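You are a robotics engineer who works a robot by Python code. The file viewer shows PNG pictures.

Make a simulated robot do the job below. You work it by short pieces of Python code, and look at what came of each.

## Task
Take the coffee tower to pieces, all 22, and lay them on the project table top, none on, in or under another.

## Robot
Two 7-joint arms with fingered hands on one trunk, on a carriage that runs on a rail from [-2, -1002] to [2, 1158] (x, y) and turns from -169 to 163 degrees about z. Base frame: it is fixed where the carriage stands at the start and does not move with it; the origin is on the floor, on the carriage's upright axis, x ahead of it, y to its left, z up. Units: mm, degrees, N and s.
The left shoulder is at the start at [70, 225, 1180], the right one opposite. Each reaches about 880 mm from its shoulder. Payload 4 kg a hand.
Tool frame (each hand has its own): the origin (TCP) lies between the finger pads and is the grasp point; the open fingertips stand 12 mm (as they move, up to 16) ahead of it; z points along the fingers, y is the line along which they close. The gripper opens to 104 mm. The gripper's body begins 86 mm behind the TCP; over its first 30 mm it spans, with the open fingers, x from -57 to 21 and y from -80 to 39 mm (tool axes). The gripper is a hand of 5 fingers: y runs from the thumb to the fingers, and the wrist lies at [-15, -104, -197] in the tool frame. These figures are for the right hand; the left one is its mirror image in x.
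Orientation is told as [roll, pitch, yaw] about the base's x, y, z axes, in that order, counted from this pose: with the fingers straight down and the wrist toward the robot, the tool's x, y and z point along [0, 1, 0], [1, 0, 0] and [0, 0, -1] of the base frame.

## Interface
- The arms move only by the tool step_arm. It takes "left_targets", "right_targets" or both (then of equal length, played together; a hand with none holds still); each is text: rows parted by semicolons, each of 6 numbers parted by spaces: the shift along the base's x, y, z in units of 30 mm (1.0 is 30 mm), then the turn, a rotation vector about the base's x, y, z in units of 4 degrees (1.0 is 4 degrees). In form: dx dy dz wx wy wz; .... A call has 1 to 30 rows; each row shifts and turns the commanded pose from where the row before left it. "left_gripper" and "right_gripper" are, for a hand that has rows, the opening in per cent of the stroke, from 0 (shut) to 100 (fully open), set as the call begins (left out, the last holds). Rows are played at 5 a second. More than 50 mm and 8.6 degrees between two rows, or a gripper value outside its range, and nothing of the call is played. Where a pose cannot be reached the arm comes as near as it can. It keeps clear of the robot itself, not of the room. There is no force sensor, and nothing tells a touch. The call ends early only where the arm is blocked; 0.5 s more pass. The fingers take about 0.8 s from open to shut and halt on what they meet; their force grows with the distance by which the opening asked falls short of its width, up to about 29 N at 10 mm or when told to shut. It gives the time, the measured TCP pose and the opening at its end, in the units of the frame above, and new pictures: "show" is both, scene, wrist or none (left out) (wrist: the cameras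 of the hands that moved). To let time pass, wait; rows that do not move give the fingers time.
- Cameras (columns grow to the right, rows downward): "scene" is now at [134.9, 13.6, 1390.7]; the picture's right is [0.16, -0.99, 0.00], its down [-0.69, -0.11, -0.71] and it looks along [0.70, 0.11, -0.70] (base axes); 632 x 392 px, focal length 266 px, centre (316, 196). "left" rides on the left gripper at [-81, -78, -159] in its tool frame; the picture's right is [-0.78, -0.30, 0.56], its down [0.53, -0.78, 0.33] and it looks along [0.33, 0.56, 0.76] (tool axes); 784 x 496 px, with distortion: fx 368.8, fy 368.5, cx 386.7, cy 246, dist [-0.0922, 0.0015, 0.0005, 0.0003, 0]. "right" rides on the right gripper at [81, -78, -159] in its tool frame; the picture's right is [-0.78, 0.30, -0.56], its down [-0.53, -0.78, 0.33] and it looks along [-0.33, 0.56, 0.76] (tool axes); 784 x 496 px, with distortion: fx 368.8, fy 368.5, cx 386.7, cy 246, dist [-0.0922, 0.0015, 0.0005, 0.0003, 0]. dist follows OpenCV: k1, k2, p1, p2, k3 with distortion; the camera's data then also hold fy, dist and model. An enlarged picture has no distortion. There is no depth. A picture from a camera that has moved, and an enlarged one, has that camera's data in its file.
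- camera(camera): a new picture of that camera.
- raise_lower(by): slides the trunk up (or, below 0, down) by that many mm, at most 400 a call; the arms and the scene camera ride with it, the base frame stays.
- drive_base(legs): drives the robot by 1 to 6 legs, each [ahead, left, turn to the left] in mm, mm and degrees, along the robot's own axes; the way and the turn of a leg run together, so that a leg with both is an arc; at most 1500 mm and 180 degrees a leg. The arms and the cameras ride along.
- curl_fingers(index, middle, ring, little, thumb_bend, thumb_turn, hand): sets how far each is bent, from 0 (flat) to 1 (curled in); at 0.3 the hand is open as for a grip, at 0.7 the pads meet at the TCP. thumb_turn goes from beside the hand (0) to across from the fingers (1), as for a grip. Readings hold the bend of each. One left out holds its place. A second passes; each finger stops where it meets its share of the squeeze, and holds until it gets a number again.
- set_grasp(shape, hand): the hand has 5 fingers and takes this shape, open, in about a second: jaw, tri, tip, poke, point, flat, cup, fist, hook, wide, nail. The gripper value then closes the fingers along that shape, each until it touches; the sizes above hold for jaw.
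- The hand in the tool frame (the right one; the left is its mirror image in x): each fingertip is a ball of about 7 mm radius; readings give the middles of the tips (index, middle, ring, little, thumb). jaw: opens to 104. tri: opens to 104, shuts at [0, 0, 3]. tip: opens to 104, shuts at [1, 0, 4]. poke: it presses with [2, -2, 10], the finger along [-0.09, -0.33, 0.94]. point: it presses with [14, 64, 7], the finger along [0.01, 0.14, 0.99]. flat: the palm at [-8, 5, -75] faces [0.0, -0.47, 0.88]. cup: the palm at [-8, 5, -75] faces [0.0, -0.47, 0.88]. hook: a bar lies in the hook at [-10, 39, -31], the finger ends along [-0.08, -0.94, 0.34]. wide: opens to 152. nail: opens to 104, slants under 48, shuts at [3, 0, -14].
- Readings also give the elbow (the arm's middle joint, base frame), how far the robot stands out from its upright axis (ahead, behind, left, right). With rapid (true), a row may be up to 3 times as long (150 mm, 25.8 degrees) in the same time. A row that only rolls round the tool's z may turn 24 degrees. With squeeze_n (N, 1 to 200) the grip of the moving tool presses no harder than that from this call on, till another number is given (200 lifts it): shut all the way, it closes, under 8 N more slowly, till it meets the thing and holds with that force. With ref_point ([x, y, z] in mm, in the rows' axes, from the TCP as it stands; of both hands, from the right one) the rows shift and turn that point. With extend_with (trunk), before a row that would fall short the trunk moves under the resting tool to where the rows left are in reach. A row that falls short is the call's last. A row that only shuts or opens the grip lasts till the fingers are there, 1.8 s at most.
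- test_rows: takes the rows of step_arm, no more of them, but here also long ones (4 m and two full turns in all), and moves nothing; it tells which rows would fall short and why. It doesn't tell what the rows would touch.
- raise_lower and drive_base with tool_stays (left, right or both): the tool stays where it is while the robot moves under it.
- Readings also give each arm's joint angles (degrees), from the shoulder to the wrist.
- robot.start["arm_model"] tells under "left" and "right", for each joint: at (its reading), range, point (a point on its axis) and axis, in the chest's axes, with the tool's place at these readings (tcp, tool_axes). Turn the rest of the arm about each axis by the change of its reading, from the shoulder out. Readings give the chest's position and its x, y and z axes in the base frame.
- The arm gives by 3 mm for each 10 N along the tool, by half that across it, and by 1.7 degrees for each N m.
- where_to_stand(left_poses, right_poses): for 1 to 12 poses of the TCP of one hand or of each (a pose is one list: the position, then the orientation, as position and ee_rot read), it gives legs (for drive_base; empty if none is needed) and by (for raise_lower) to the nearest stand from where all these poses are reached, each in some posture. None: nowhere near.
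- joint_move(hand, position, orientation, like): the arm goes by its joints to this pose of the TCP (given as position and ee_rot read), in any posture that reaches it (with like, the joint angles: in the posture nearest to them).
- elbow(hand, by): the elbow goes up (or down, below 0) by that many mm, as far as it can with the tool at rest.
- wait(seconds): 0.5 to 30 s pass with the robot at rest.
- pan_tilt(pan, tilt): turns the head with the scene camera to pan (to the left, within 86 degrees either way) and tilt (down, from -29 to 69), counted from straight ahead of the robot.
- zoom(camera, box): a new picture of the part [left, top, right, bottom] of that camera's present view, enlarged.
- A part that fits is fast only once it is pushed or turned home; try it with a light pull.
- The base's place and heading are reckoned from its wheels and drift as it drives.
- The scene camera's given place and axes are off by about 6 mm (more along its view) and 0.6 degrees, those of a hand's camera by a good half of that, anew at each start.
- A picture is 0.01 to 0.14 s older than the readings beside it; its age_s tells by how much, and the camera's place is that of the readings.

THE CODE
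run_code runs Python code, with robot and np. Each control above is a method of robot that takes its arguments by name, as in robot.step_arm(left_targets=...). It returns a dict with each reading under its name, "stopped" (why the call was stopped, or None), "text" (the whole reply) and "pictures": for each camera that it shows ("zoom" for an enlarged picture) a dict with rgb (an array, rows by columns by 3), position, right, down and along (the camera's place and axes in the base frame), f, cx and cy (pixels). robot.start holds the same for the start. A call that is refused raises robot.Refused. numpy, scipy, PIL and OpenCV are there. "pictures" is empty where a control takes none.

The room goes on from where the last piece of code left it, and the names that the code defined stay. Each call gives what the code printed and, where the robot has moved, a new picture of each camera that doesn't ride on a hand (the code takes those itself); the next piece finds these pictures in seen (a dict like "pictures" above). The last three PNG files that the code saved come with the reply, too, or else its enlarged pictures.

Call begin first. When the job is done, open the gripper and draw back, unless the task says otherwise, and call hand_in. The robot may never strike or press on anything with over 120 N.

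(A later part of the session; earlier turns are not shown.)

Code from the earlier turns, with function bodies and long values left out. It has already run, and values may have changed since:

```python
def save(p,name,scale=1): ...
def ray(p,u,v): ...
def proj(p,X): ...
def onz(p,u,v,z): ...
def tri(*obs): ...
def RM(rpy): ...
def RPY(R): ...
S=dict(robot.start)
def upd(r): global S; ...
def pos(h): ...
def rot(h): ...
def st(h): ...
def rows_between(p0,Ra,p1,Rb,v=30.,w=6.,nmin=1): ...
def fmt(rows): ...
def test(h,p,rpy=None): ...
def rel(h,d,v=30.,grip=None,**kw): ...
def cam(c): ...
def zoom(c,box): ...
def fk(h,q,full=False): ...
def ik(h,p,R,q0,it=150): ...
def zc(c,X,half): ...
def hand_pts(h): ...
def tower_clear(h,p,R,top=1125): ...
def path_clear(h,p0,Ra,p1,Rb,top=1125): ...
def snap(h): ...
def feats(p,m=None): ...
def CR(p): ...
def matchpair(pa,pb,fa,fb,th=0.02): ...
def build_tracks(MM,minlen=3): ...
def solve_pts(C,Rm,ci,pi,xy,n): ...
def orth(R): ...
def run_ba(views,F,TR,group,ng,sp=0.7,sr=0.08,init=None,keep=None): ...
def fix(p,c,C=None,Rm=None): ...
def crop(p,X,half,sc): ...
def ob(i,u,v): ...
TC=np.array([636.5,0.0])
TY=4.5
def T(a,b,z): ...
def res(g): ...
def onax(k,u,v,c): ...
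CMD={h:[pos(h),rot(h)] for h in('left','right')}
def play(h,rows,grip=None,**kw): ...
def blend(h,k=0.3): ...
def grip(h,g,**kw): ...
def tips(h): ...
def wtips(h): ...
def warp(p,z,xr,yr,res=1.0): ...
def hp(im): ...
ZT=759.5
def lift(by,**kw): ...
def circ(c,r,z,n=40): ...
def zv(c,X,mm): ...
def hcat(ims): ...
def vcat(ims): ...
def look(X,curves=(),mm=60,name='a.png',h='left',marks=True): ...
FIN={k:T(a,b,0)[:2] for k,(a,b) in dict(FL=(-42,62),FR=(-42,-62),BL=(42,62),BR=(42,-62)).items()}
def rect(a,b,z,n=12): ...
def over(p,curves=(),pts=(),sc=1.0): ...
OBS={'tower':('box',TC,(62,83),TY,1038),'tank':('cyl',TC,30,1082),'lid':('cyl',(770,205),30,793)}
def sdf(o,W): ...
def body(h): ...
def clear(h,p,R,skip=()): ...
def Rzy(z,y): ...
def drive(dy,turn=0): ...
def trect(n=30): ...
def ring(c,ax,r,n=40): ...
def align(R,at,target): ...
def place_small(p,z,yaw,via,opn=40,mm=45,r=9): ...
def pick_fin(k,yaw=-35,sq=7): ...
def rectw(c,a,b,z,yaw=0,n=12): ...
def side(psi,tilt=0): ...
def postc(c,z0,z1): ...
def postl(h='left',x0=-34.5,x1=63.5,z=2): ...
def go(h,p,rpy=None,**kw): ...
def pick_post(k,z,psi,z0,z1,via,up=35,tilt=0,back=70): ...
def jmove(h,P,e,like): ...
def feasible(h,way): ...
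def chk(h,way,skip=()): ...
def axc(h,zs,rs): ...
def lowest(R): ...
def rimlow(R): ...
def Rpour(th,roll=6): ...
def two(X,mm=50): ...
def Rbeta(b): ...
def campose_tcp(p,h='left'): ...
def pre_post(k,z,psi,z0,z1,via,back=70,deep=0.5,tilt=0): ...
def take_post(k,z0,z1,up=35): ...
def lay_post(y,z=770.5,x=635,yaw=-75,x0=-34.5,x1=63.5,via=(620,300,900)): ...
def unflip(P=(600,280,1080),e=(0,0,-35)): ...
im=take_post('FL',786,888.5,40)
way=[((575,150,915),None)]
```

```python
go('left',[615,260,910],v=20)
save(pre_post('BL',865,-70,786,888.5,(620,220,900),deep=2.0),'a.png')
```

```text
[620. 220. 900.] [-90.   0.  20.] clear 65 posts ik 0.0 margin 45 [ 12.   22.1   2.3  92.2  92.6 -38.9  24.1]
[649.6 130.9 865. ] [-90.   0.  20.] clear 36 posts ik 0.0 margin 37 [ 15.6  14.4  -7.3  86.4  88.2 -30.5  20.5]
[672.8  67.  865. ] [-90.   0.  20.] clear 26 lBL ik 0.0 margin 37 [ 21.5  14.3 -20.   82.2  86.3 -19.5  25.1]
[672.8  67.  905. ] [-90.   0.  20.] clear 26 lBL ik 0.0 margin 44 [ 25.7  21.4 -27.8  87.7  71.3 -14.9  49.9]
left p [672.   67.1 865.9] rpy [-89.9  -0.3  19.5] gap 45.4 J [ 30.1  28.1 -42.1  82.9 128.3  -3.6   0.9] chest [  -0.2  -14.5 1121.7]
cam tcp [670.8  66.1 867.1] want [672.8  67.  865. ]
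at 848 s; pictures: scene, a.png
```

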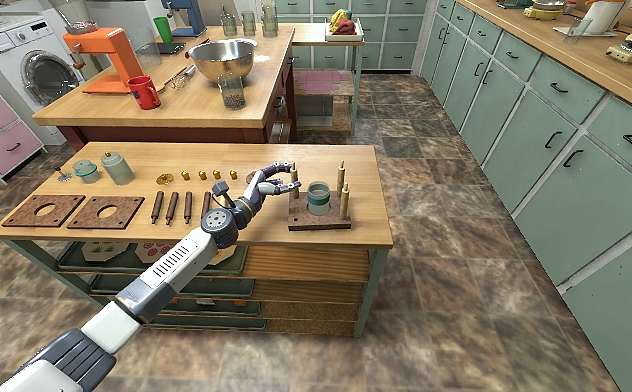

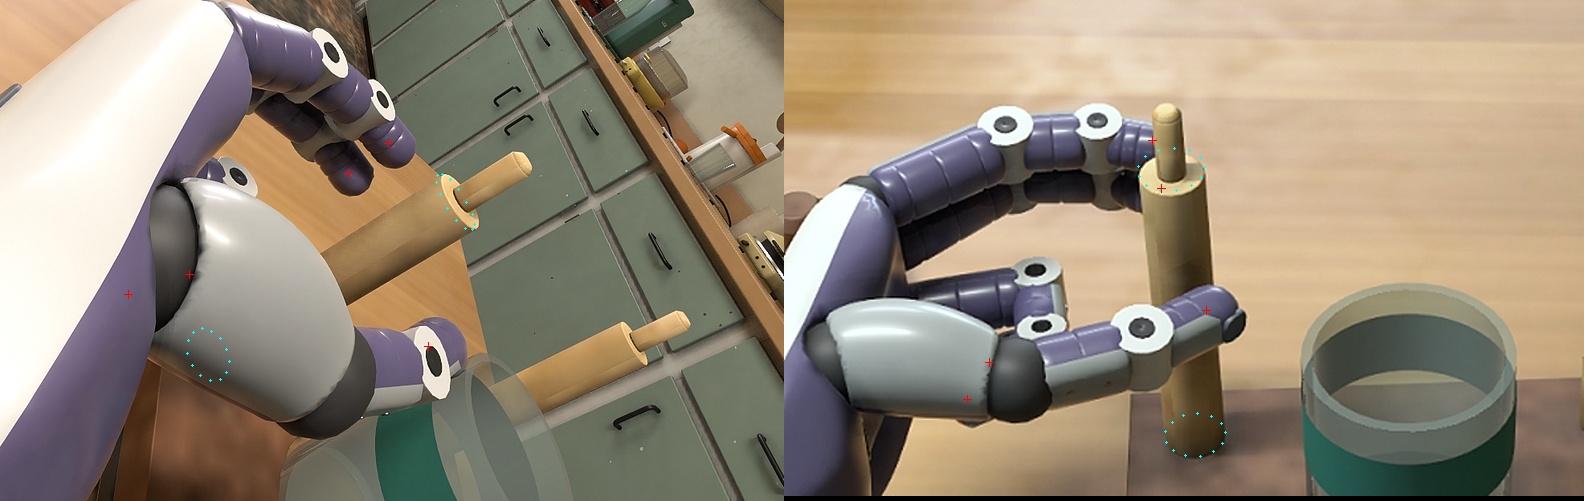

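```python
save(take_post('BL',786,888.5,40),'a.png')
```

```text
13.1
13.0 [[-8.6, 13.1, 4.2], [8.5, 14.5, 3.9], [0.0, -14.8, 3.0]]
at 854 s; pictures: scene, a.png
```

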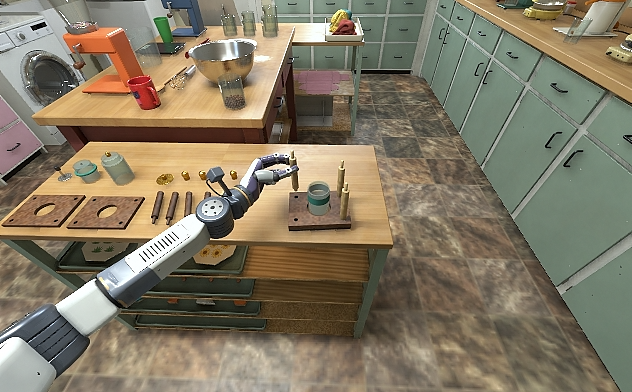

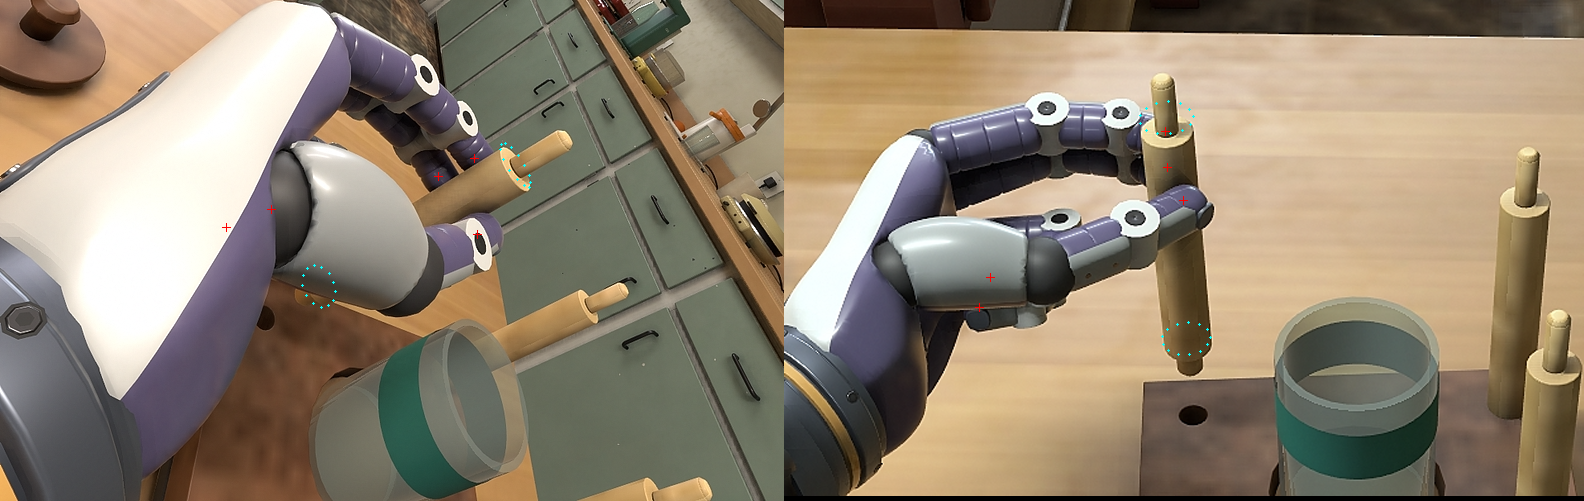

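```python
del OBS['lBL']
way=[((640,150,915),None)]
chk('left',way)
for w_ in way: go('left',*w_,v=15,free=False)
save(lay_post(220,x=620,x0=-22.5,x1=80,via=(615,230,900)),'a.png')
OBS['posts']=('box',(635,345),(68,143),0,778)
```

```text
[640. 150. 915.] [-89.9  -0.2  19.7] clear 73 carafe ik 0.0 margin 50 [ 20.6  33.9 -23.8  94.5  92.2 -16.2  37.7]
[615. 230. 900.] [  0.   0. -70.] clear 81 posts ik 0.0 margin 36 [ 65.5  41.8 -52.   75.7  93.4 -79.  -46.4]
[620. 220. 830.] [  0.   0. -75.] clear 88 posts ik 0.0 margin 41 [ 62.6  39.1 -57.3  69.5  95.6 -73.9 -56.8]
[620. 220. 782.] [  0.   0. -75.] clear 42 posts ik 0.0 margin 43 [ 57.5  36.8 -55.   66.1  92.9 -71.7 -60.9]
12.4 [[-8.6, 13.1, 4.2], [8.5, 14.5, 3.9], [0.0, -14.8, 3.0]]
left p [621.3 218.4 772.1] rpy [ -0.2  -0.3 -75.3] gap 12.4 J [ 58.4  37.  -58.3  64.7  95.6 -69.6 -62.5] chest [   1.   -15.  1121.2]
at 875 s; pictures: scene, a.png
```

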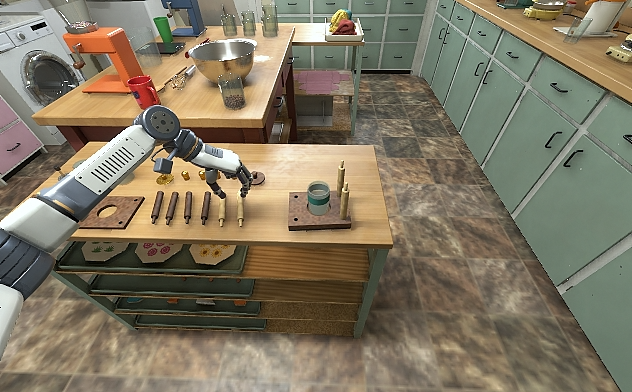

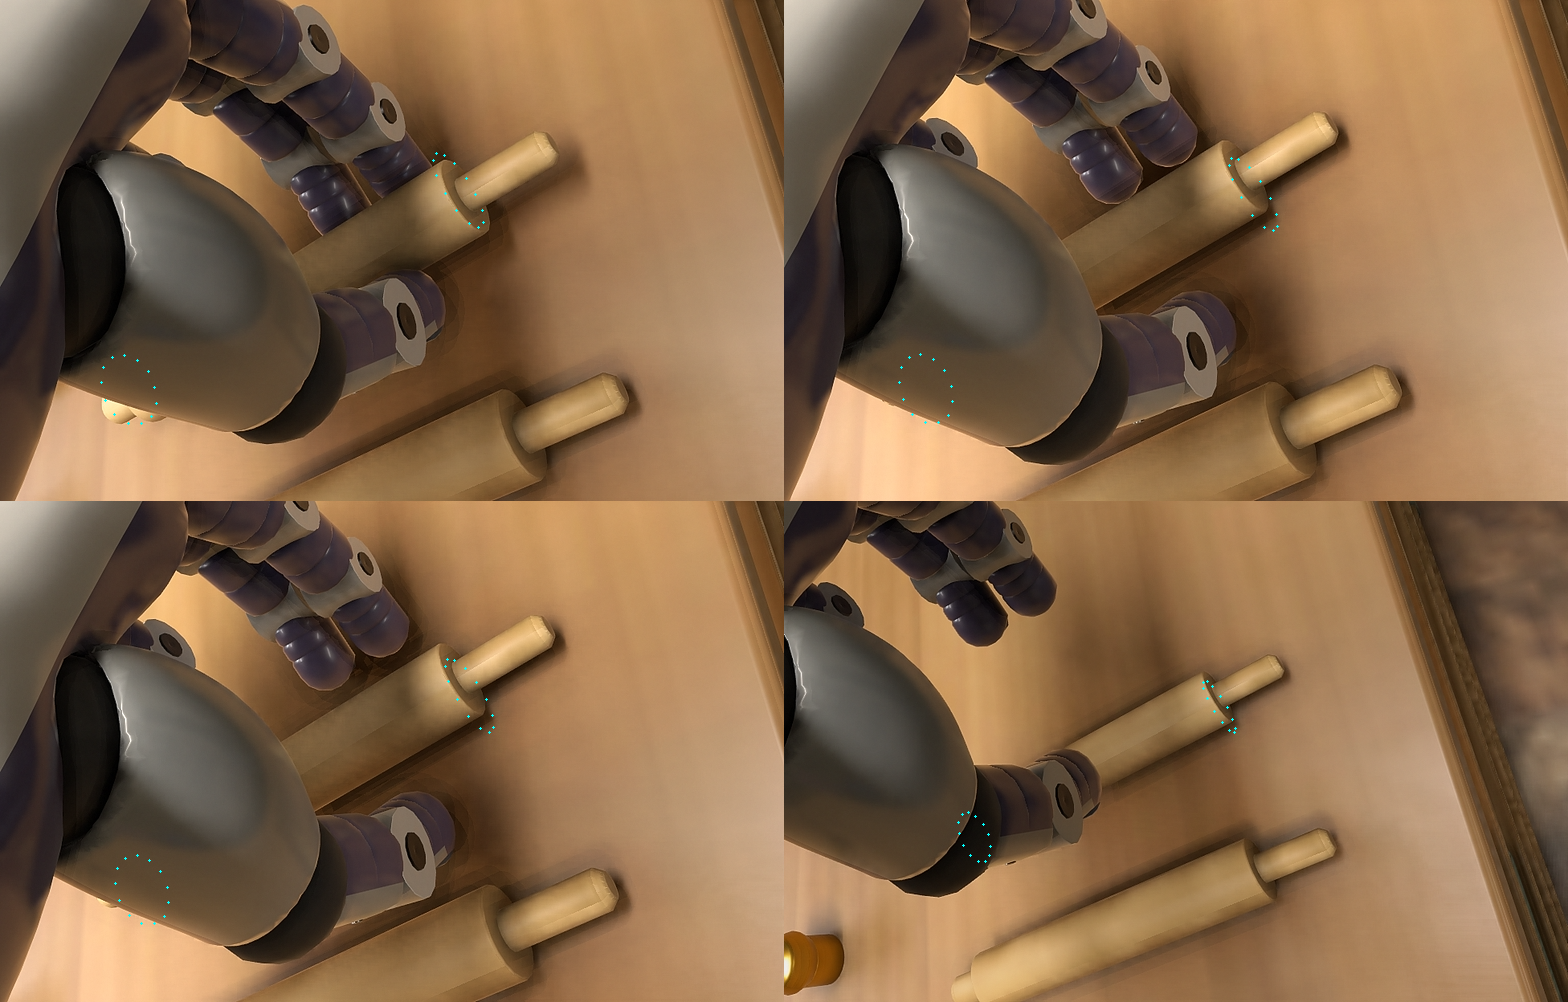

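```python
go('left',[615,220,900],v=20);unflip()
c0=np.array([636.0,0.0])
way=[((625,120,960),(0,0,0)),((*c0,950),None),((*c0,843),None)]
chk('left',way,skip=('carafe',))
go('left',*way[0],grip=82);go('left',*way[1]);go('left',[*c0,885],v=15);go('left',*way[2],v=7);st('left');print(campose_tcp(cam('left'))[0])
look([*c0,840],[circ(c0,29,857)],mm=60)
```

```text
[625. 120. 960.] [0. 0. 0.] clear 155 posts ik 0.0 margin 36 [ 88.   34.8 -81.2  97.5  57.2 -79.3  61.3]
[636.   0. 950.] [0. 0. 0.] clear 102 lFR ik 0.0 margin 37 [ 92.3  16.7 -88.7  86.2  57.5 -78.5  70.5]
[636.   0. 843.] [0. 0. 0.] clear 37 lFR ik 0.0 margin 39 [ 76.9  16.1 -85.6  84.6  42.8 -75.5  70.7]
left p [635.3   0.4 843.1] rpy [-0.2  0.   0.2] gap 85.7 J [ 68.6  14.8 -74.1  84.8  35.2 -80.8  64.1] chest [   1.3  -15.6 1121.1]
[633.8  -1.6 842.7]
at 884 s; pictures: scene, a.png
```

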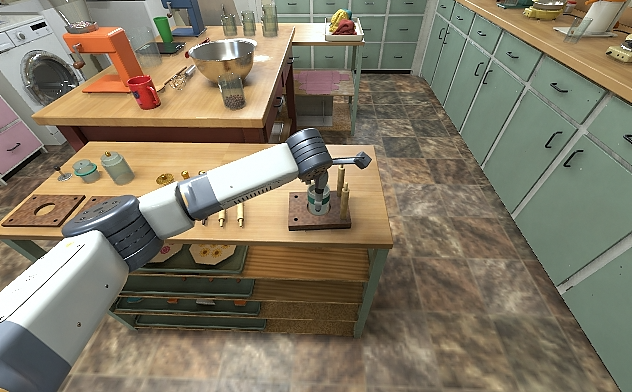

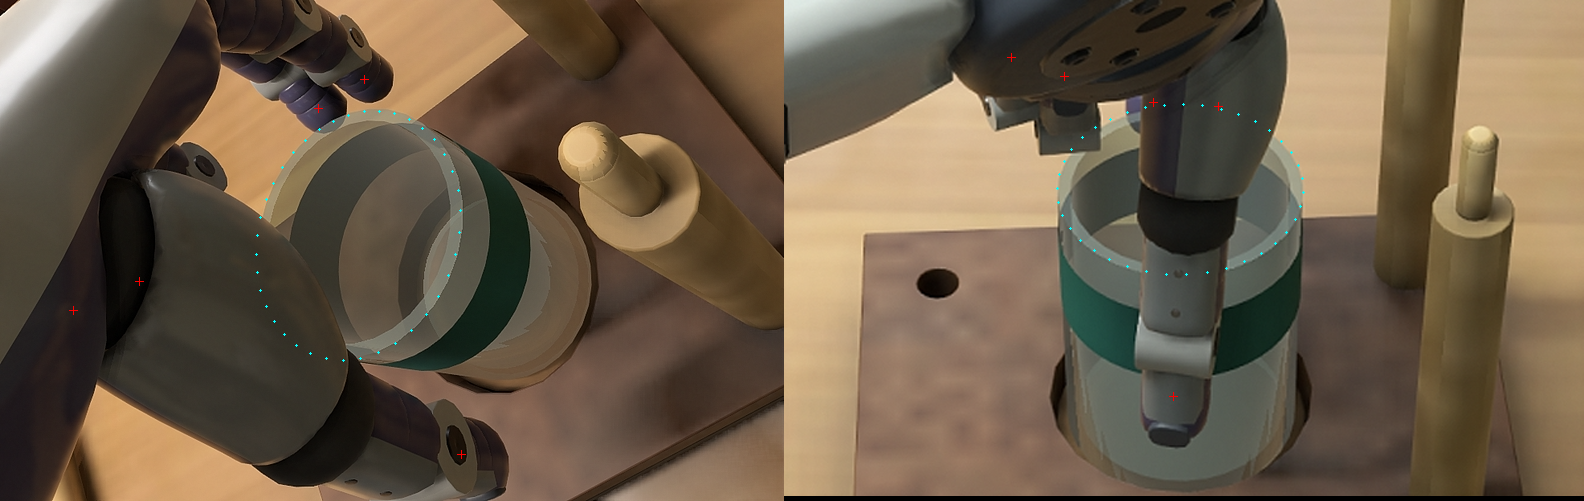

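```python
rel('left',[0.5,1.0,0],v=2)
grip('left',64,squeeze_n=11);grip('left',20,squeeze_n=11);grip('left',None);print(S['left_finger_gap'],tips('left')[[0,1,4]].tolist())
if not 44<S['left_finger_gap']<60: raise RuntimeError('no hold')
rel('left',[0,0,16],v=2);rel('left',[0,0,24],v=6)
go('left',[680,90,890],v=12,free=False)
i1=look([*TC,785],mm=55,name=None,marks=False)
i2=look([680,90,845],[circ((680,90),29,857+47),circ((680,90),29,778+47)],mm=65,name=None,marks=False)
save(vcat([i1,i2]),'a.png')
```

```text
48.7 [[-9.3, 31.5, 4.6], [8.3, 31.0, 4.1], [1.0, -34.2, 3.3]]
at 892 s; pictures: scene, a.png
```

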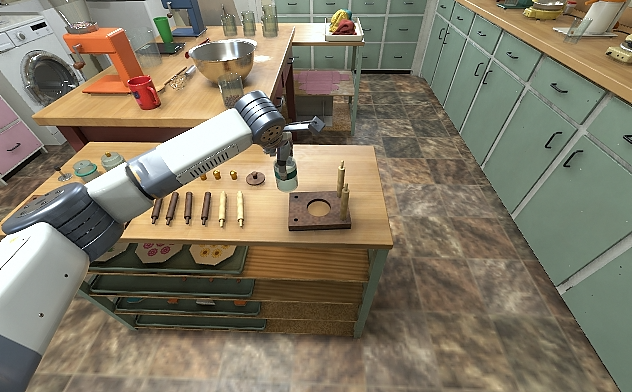

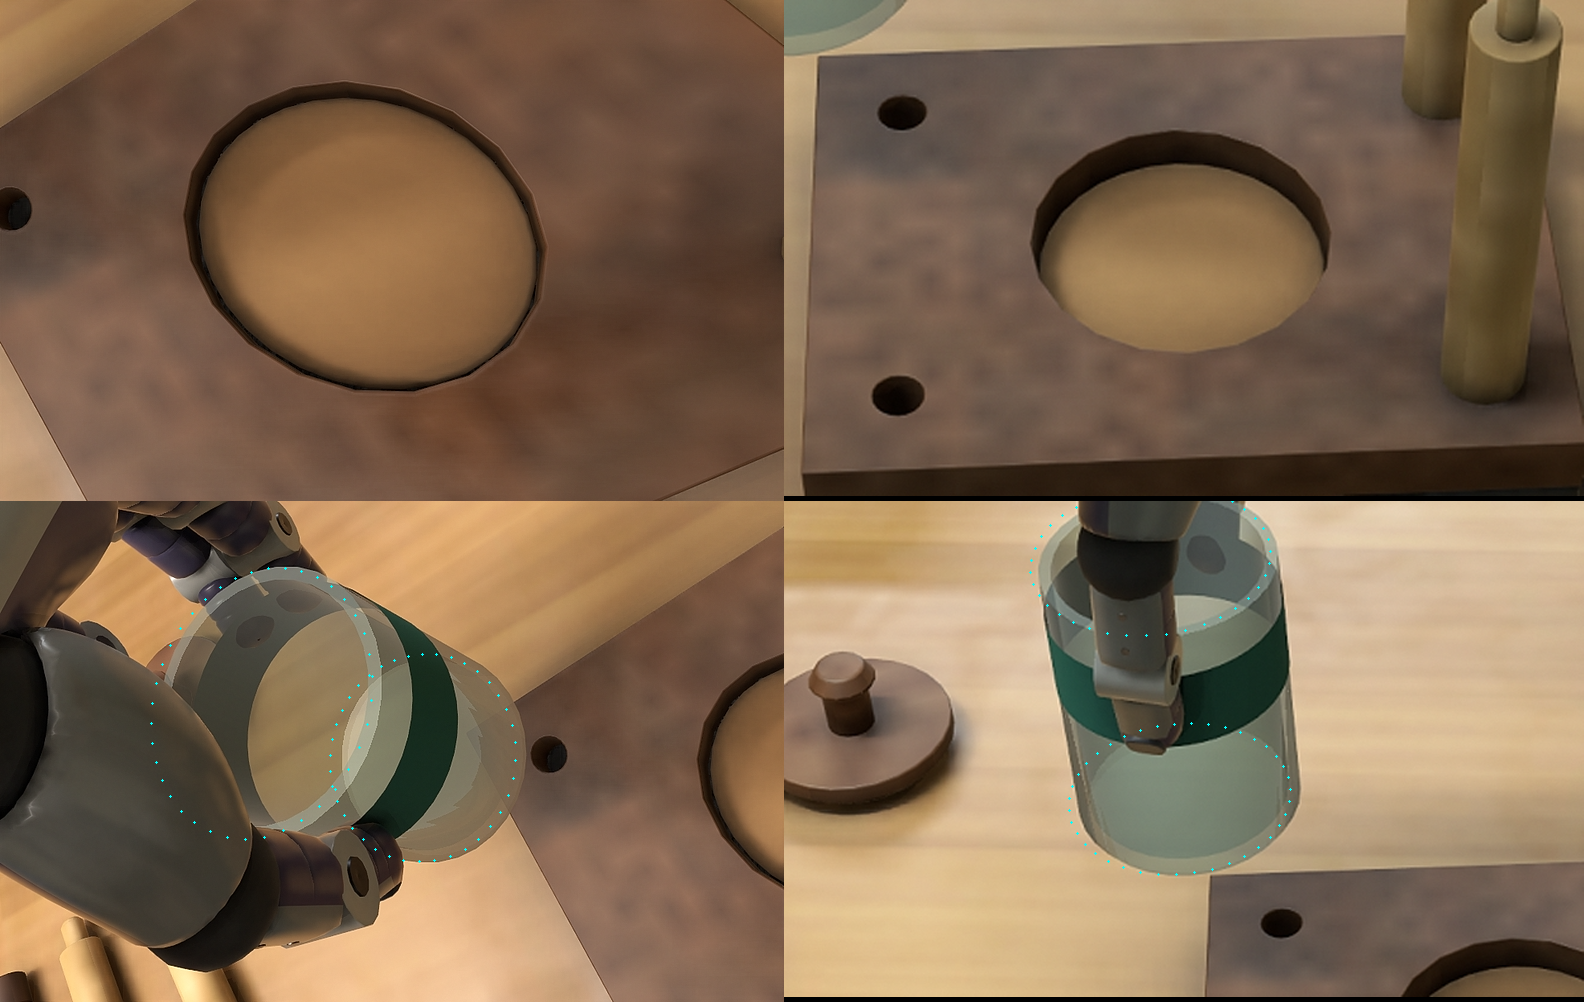

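```python
del OBS['carafe']
way=[((782,122,880),(0,0,-8)),((782,122,825),None)]
chk('left',way)
go('left',*way[0],v=15,free=False);go('left',[782,122,835],v=8,free=False);go('left',*way[1],v=2,free=False);st('left')
i1=over(zv('left',[782,122,790],60),[circ((782,121),29,ZT)])
grip('left',60);grip('left',80);go('left',[782,122,900],v=10)
i2=over(zv('left',[782,122,790],60),[circ((782,121),29,ZT)])
save(hcat([i1,i2]),'a.png')
OBS['carafe']=('cyl',(782,121),29,839)
```

```text
[782. 122. 880.] [ 0.  0. -8.] clear 122 lFR ik 0.0 margin 36 [ 77.8  13.  -68.7  45.8  55.  -59.9  22.8]
[782. 122. 825.] [ 0.  0. -8.] clear 69 lid ik 0.0 margin 34 [ 72.6  11.2 -66.5  42.3  51.2 -55.2  21.4]
left p [781.9 121.4 825.4] rpy [ 0.3  0.  -8. ] gap 49.0 J [ 73.   11.5 -68.3  42.6  51.9 -54.6  22.2] chest [   0.9  -14.9 1123.2]
at 901 s; pictures: scene, a.png
```

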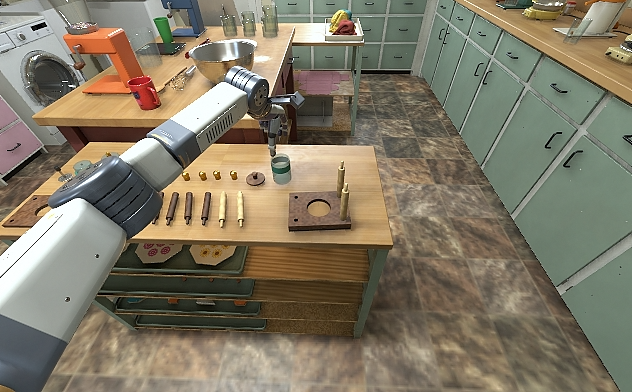

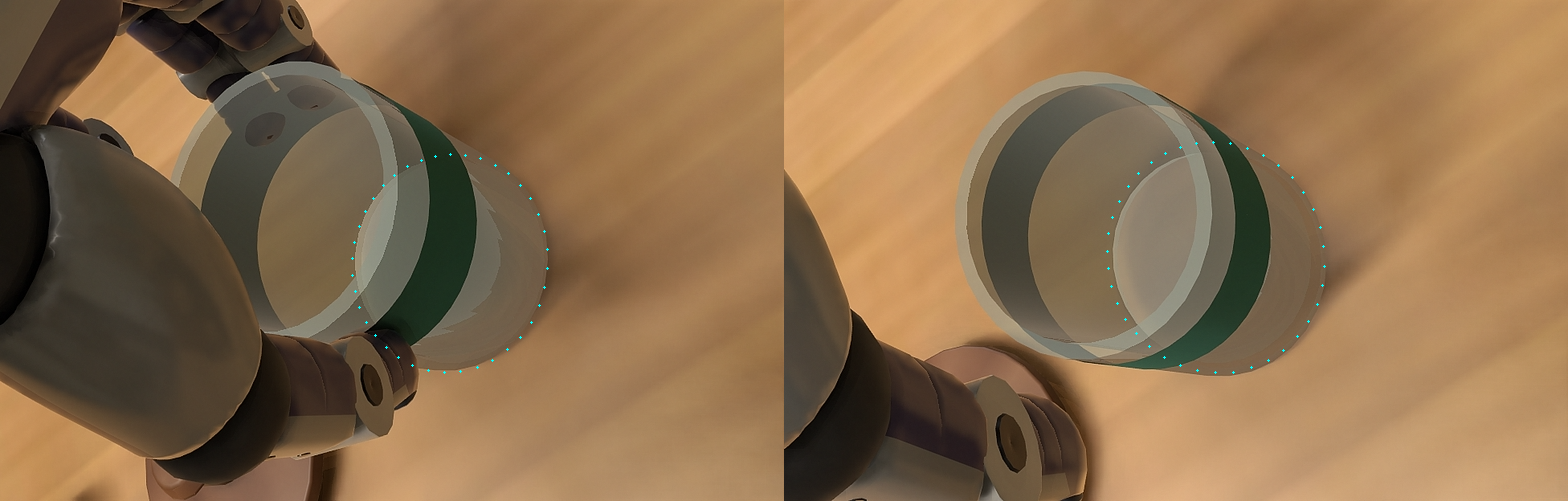

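```python
way=[((660,170,950),(0,0,-45))]
chk('left',way);go('left',*way[0])
save(pre_post('FR',866,-62,786,888.5,(580,130,900),deep=2.0),'a.png')
```

```text
[660. 170. 950.] [  0.   0. -45.] clear 94 carafe ik 0.0 margin 46 [ 76.9  37.5 -63.9  78.5  82.4 -68.8 -10.7]
[580. 130. 900.] [-90.   0.  28.] clear 65 posts ik 0.0 margin 34 [  3.9  24.8 -14.2 109.9  45.9 -16.8  71. ]
[566.6  -3.3 866. ] [-90.   0.  28.] clear 29 tower ik 0.0 margin 28 [  1.6   5.  -22.  106.   19.  -15.9  76.9]
[598.6 -63.3 866. ] [-90.   0.  28.] clear 23 tower ik 0.0 margin 21 [  8.1  -1.8 -26.5  96.6   2.2 -14.6  89.9]
[598.6 -63.3 906. ] [-90.   0.  28.] clear 23 tower ik 0.0 margin 23 [ 10.9  -0.  -28.6 101.9  -3.1 -21.6  98.1]
left p [598.9 -64.1 863.6] rpy [-90.1   0.   27.9] gap 46.2 J [  6.5  -5.1 -23.3  96.5  13.1 -14.9  75.3] chest [   0.9  -15.  1122.9]
cam tcp [598.1 -63.  865. ] want [598.6 -63.3 866. ]
at 912 s; pictures: scene, a.png
```

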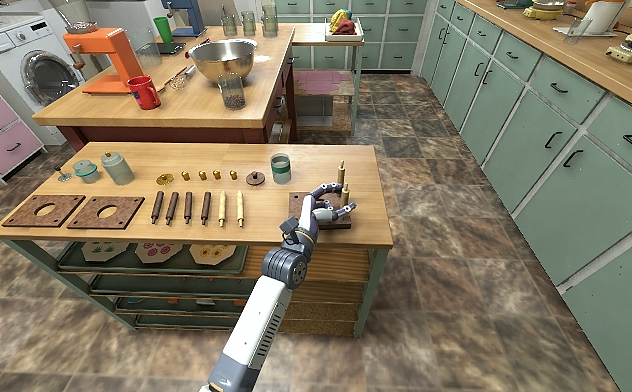

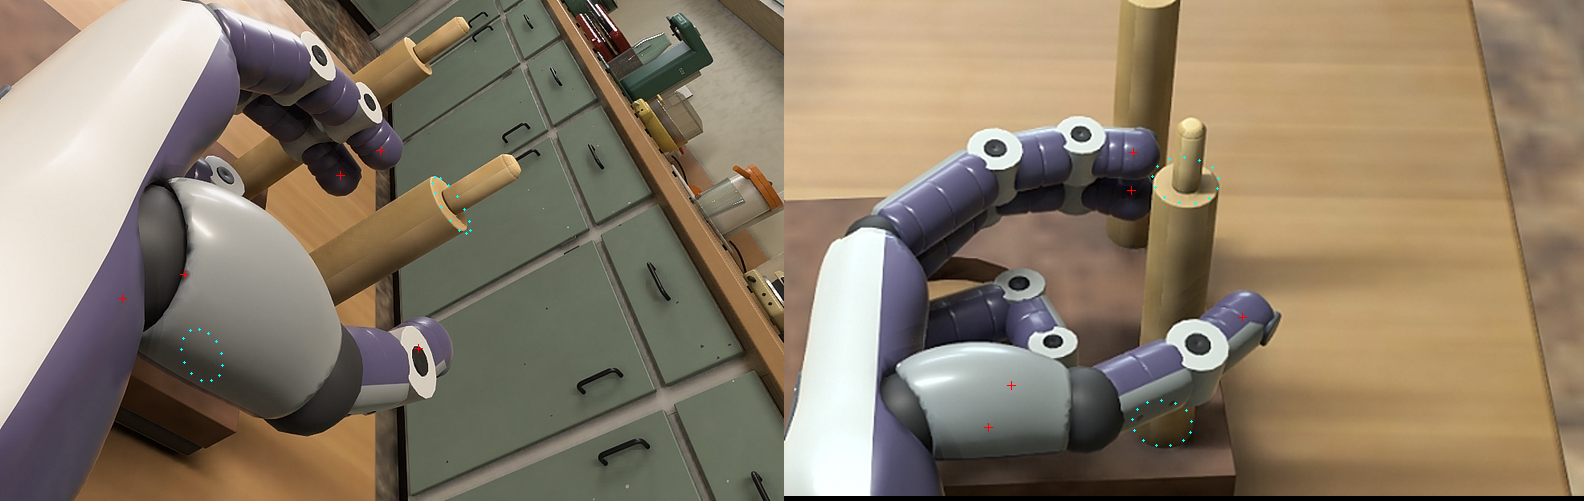

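```python
save(take_post('FR',786,888.5,45),'a.png')
```

```text
12.9
12.5 [[-7.8, 14.7, 4.1], [9.0, 13.6, 4.2], [0.9, -13.4, 3.4]]
at 919 s; pictures: scene, a.png
```

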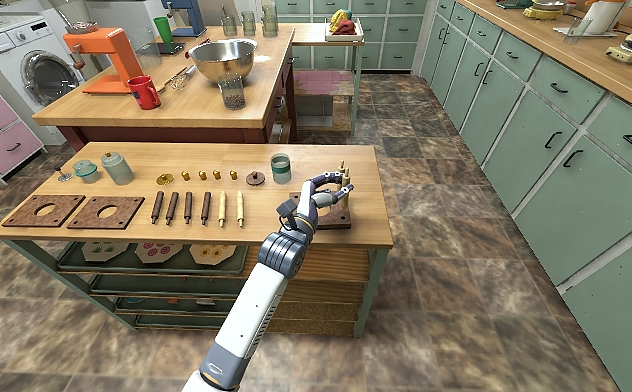

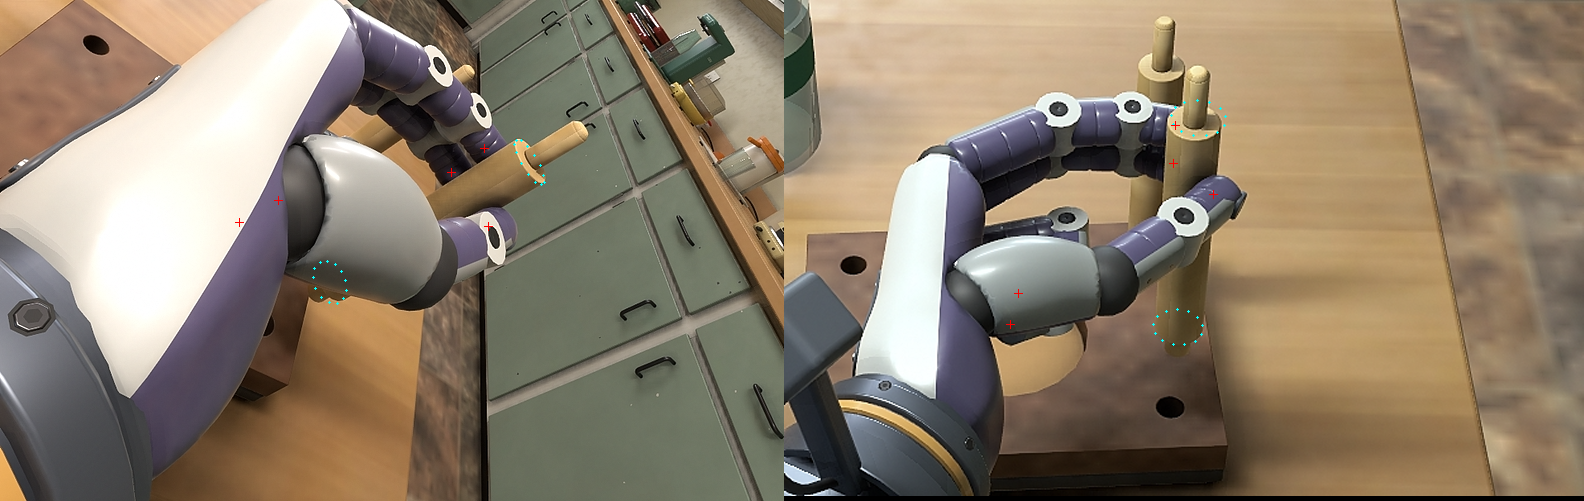

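```python
del OBS['lFR']
way=[((590,30,915),None),((605,130,915),side(-70))]
chk('left',way)
for w_ in way: go('left',*w_,v=15,free=False)
save(lay_post(171,x=620,x0=-23,x1=79.5,via=(615,190,900)),'a.png')
OBS['posts']=('box',(635,320),(68,170),0,778)
```

```text
[590.  30. 915.] [-90.1   0.   27.9] clear 67 tower ik 0.0 margin 34 [  8.4  11.8 -22.1 109.8  16.2 -22.6  89.2]
[605. 130. 915.] [-90.   0.  20.] clear 77 tower ik 0.0 margin 41 [ 20.   42.  -33.7 103.   59.7  -5.5  76. ]
[615. 190. 900.] [  0.   0. -70.] clear 80 posts ik 0.0 margin 40 [ 92.4  44.2 -98.1  78.2 -60.4  56.4 132.3]
[620. 171. 830.] [  0.   0. -75.] clear 89 posts ik 0.0 margin 46 [ 78.6  39.5 -87.2  72.3 -67.6  58.3 125.8]
[620. 171. 782.] [  0.   0. -75.] clear 43 posts ik 0.0 margin 49 [ 72.1  37.7 -84.   69.  -70.5  56.6 122.6]
13.5 [[-9.8, 14.1, 3.3], [9.0, 13.6, 4.2], [0.1, -13.8, 3.9]]
left p [620.2 172.2 772.3] rpy [  0.    0.1 -75. ] gap 13.3 J [  91.8   33.  -123.2   67.8  -34.    41.6  106.7] chest [   0.2  -14.9 1121.1]
at 942 s; pictures: scene, a.png
```

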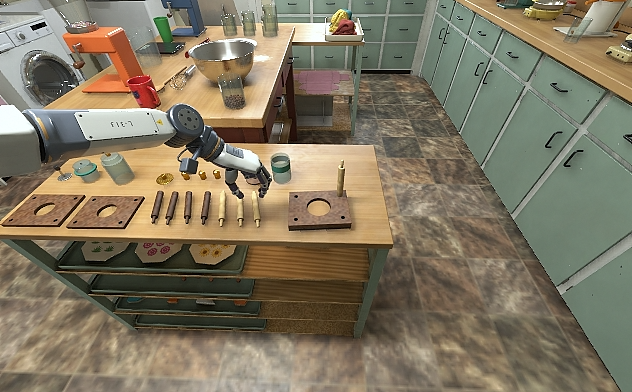

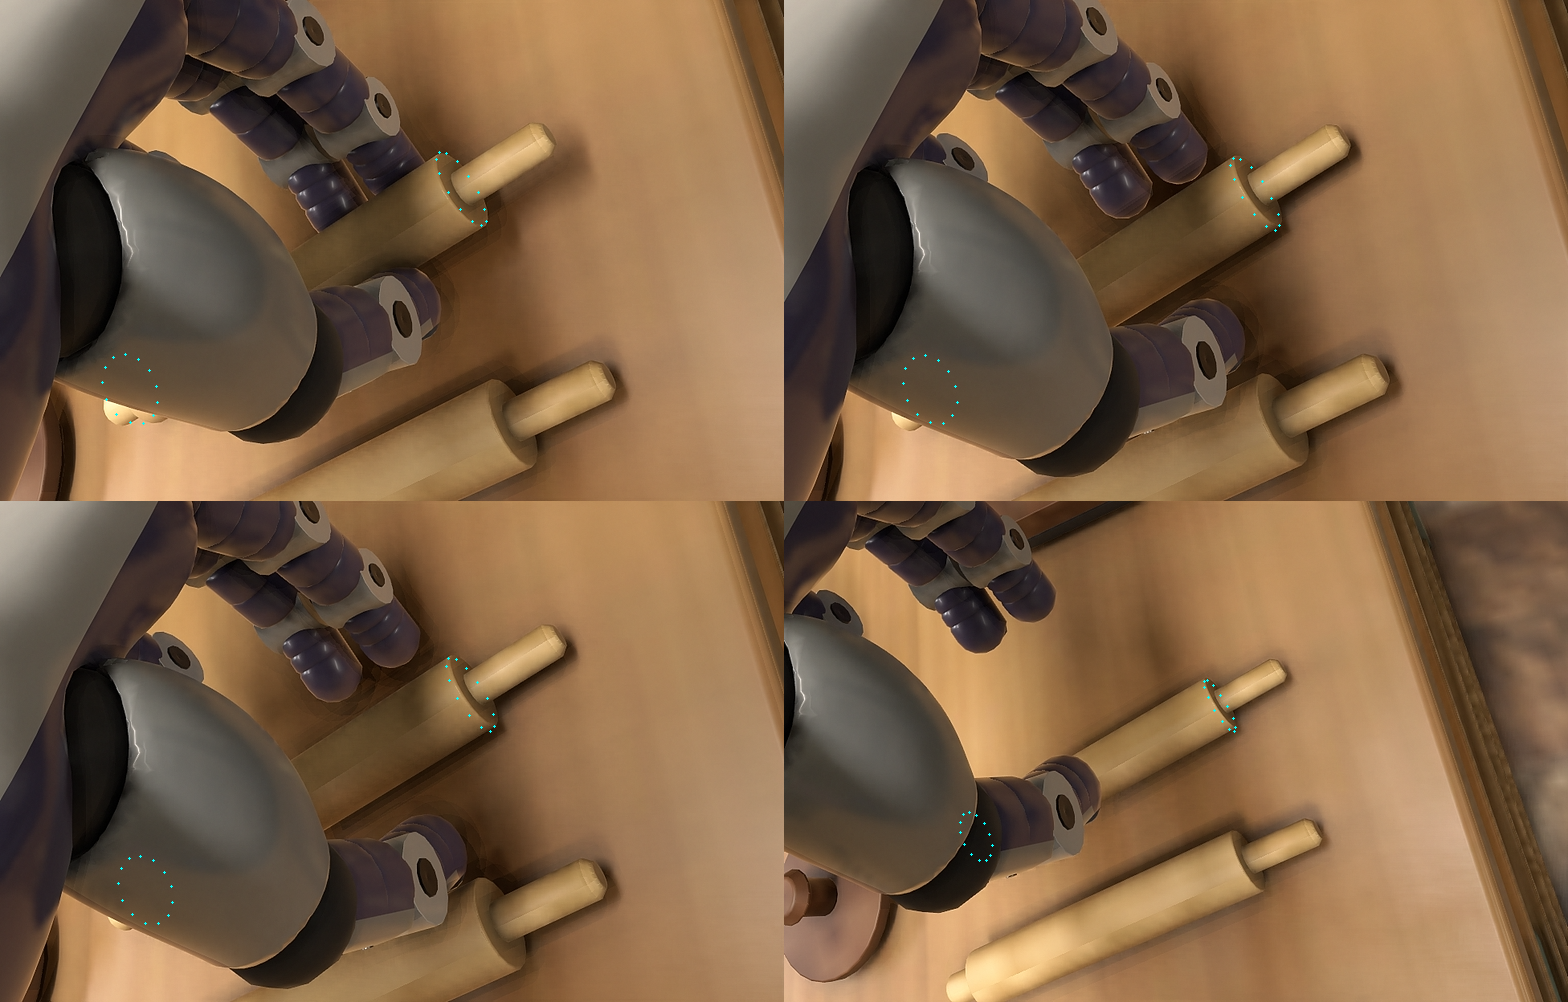

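```python
go('left',[615,230,960],v=20)
drive(-140)
save(pre_post('BR',866,-62,786,888.5,(620,90,920),deep=2.0),'a.png')
```

```text
[-4.2, -159.9, 2.1]
[620.  90. 920.] [-90.   0.  28.] clear 85 posts ik 0.0 margin 44 [ 19.9  53.2 -33.8  99.6  65.    2.3  79.7]
[650.4   3.3 866. ] [-90.   0.  28.] clear 23 tower ik 0.0 margin 53 [ 19.4  32.7 -30.7  91.1  60.2  -2.5  67.3]
[682.3 -56.7 866. ] [-90.   0.  28.] clear 23 tower ik 0.0 margin 42 [ 22.3  19.4 -27.1  84.9  53.1  -7.7  63.7]
[682.3 -56.7 906. ] [-90.   0.  28.] clear 23 tower ik 0.0 margin 40 [ 22.   16.7 -21.4  90.3  44.9 -15.9  69.2]
left p [684.5 -57.2 865.6] rpy [-89.8  -0.2  27.9] gap 46.7 J [ 38.3  34.7 -58.8  84.7 113.9  15.2  26.8] chest [   0.4 -160.2 1123. ]
cam tcp [683.2 -58.6 864.4] want [682.3 -56.7 866. ]
at 954 s; pictures: scene, a.png
```

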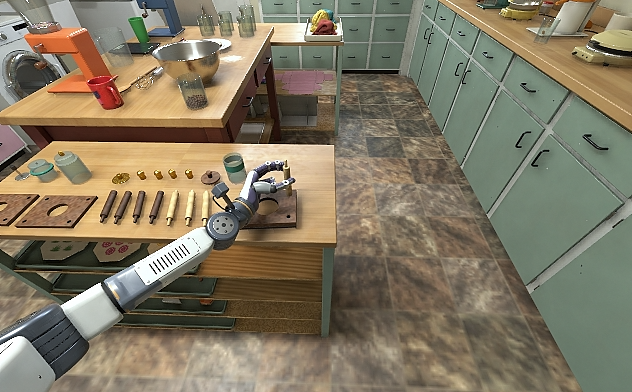

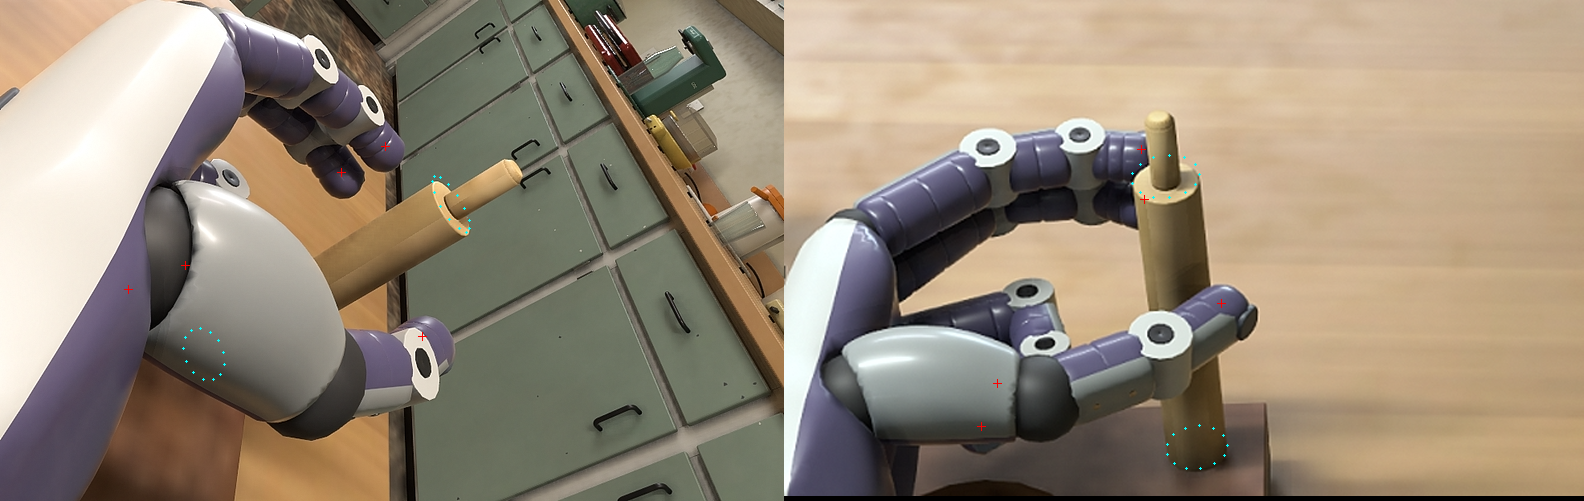

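```python
rel('left',-0.7*CMD['left'][1][:,2],v=2)
save(take_post('BR',786,888.5,45),'a.png')
del OBS['lBR']
chk('left',[((690,-40,930),side(-80,20)),((720,-40,930),(-30,0,-10)),((785,-40,860),(0,0,-10)),((785,-40,771),None)])
```

```text
13.7
12.3 [[-8.2, 12.3, 3.8], [7.3, 12.5, 4.1], [0.5, -14.7, 3.6]]
[690. -40. 930.] [-70.   0.  10.] clear 68 tower ik 0.0 margin 59 [ 60.7  44.  -69.1  84.6  93.1 -14.9  53. ]
[720. -40. 930.] [-30.   0. -10.] clear 98 carafe ik 0.0 margin 51 [ 71.4  28.2 -59.2  66.   78.4 -57.5  26.5]
[785. -40. 860.] [  0.   0. -10.] clear 107 carafe ik 0.0 margin 33 [ 76.6  10.2 -68.8  42.   55.4 -57.1  20.2]
[785. -40. 771.] [  0.   0. -10.] clear 44 table ik 0.0 margin 28 [ 69.7   5.4 -65.8  31.7  51.6 -47.7  15.5]
at 962 s; pictures: scene, a.png
```

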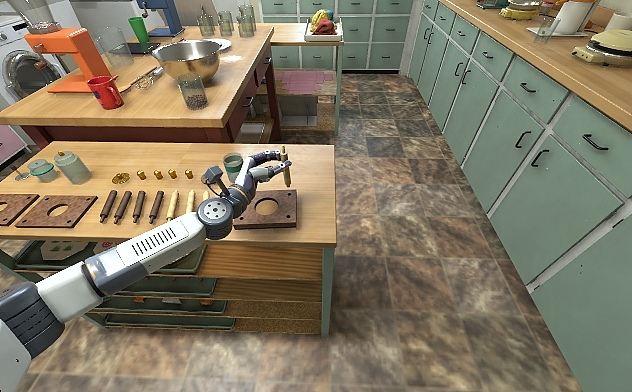

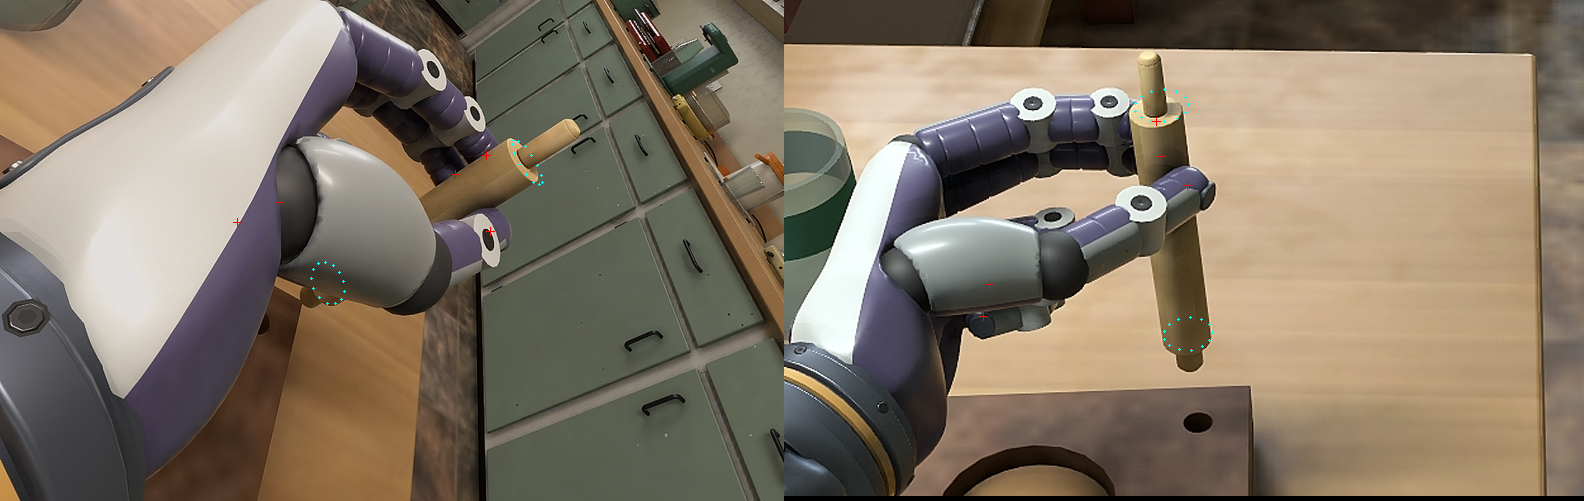

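```python
go('left',(690,-40,930),side(-80,20),v=15,w=4,free=False);go('left',(720,-40,930),(-30,0,-10),v=15,w=5,free=False);st('left')
save(lay_post(-45,x=787,yaw=-8,x0=-23,x1=79.5,via=(770,-45,880)),'a.png')
OBS['post8']=('box',(790,-24),(12,72),-8,778)
```

```text
left p [721.5 -38.4 930.9] rpy [-29.9   0.2  -9.8] gap 12.2 J [  99.5   29.3 -114.4   65.5  124.   -31.9   19.3] chest [  -0.9 -159.3 1124. ]
[770. -45. 880.] [ 0.  0. -3.] clear 122 carafe ik 0.0 margin 36 [ 79.7  12.9 -75.9  50.3  54.2 -61.2  35.7]
[787. -45. 830.] [ 0.  0. -8.] clear 96 carafe ik 0.0 margin 30 [ 74.3   7.3 -68.   37.6  52.2 -54.3  21.5]
[787. -45. 782.] [ 0.  0. -8.] clear 56 table ik 0.0 margin 27 [ 70.7   4.3 -65.9  31.   50.1 -48.9  18.6]
13.4 [[-9.0, 12.9, 3.1], [8.7, 11.7, 3.1], [-0.9, -15.1, 3.0]]
left p [787.2 -43.4 771.7] rpy [ 0.2 -0.3 -7.9] gap 12.8 J [  81.5    4.3 -111.9   30.5   89.6  -36.2   25. ] chest [  -1.9 -159.8 1123.6]
at 981 s; pictures: scene, a.png
```

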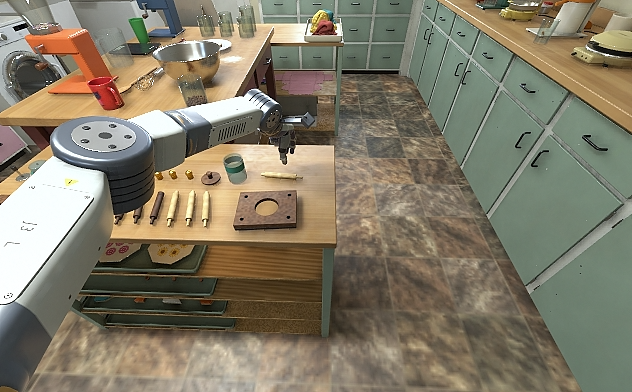

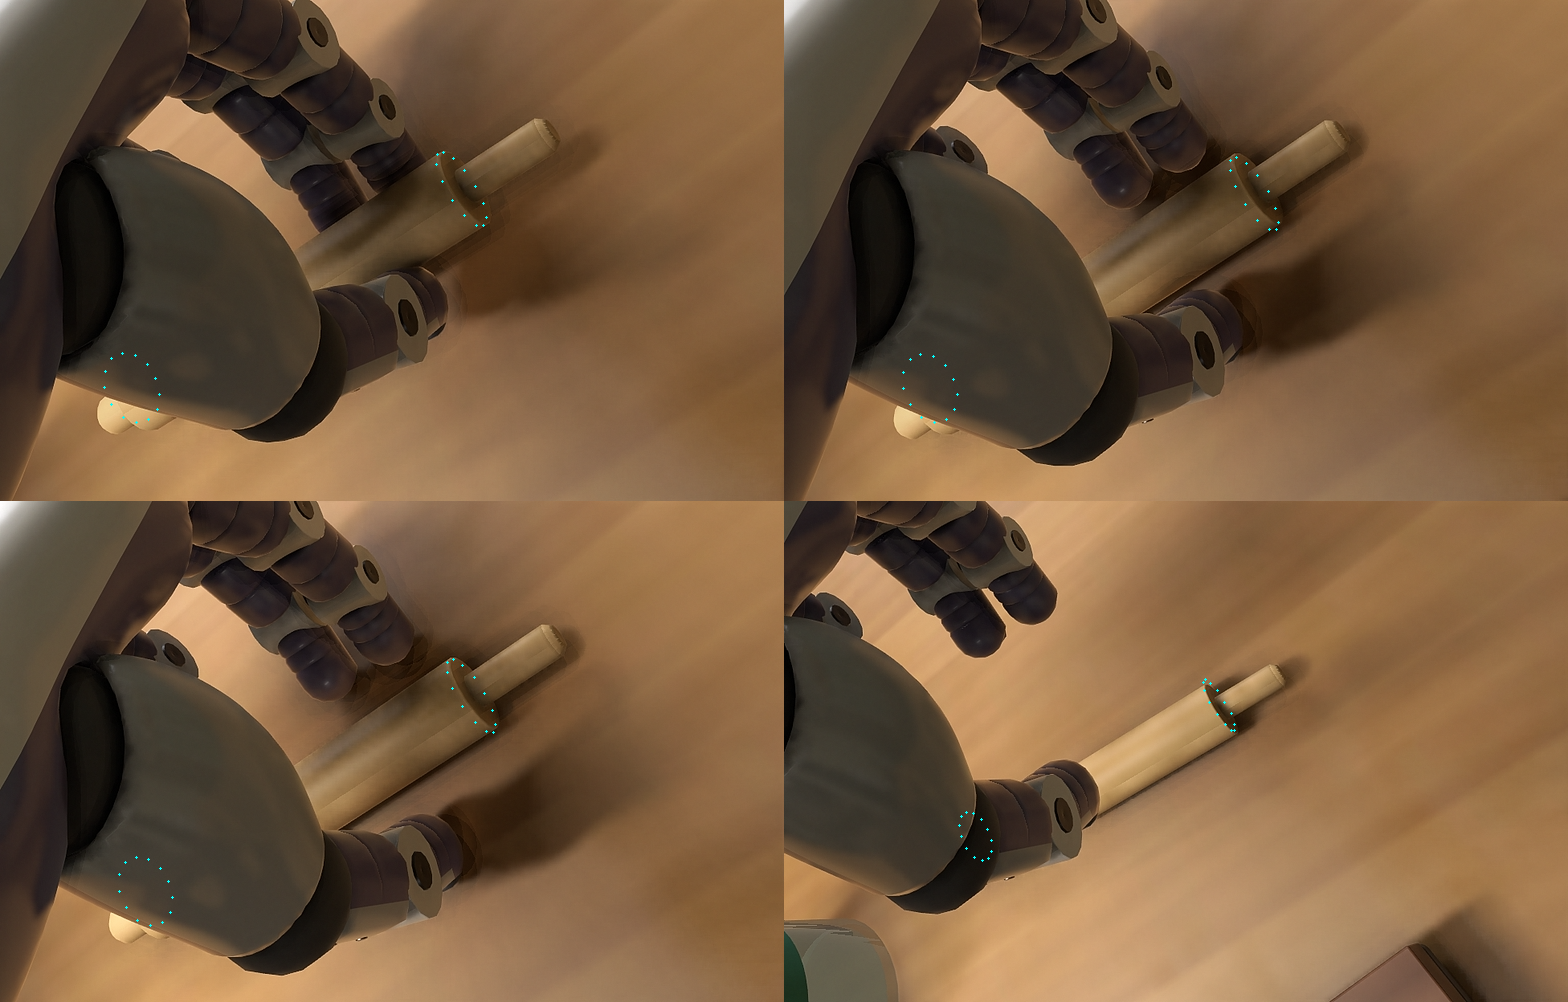

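```python
way=[((715,80,900),(0,0,0))]
chk('left',way);go('left',[770,-30,900],v=15);go('left',*way[0],v=15)
a=zv('left',[*TC,780],42);b=zv('left',T(-55,-60,780),35)
upd(robot.pan_tilt(pan=15,tilt=48))
c_=zv('scene',[*TC,780],45);d_=zv('scene',T(-62,-70,770),30)
save(vcat([hcat([over(a,[circ(TC,33.3,786)]),b['rgb']]),hcat([over(c_,[circ(TC,33.3,786),circ(TC,32,778)],sc=1.24),over(d_,sc=1.24)])]),'a.png')
```

```text
[715.  80. 900.] [0. 0. 0.] clear 81 carafe ik 0.0 margin 49 [ 77.4  35.4 -73.4  74.3  55.5 -65.8  38.4]
at 986 s; pictures: scene, a.png
```

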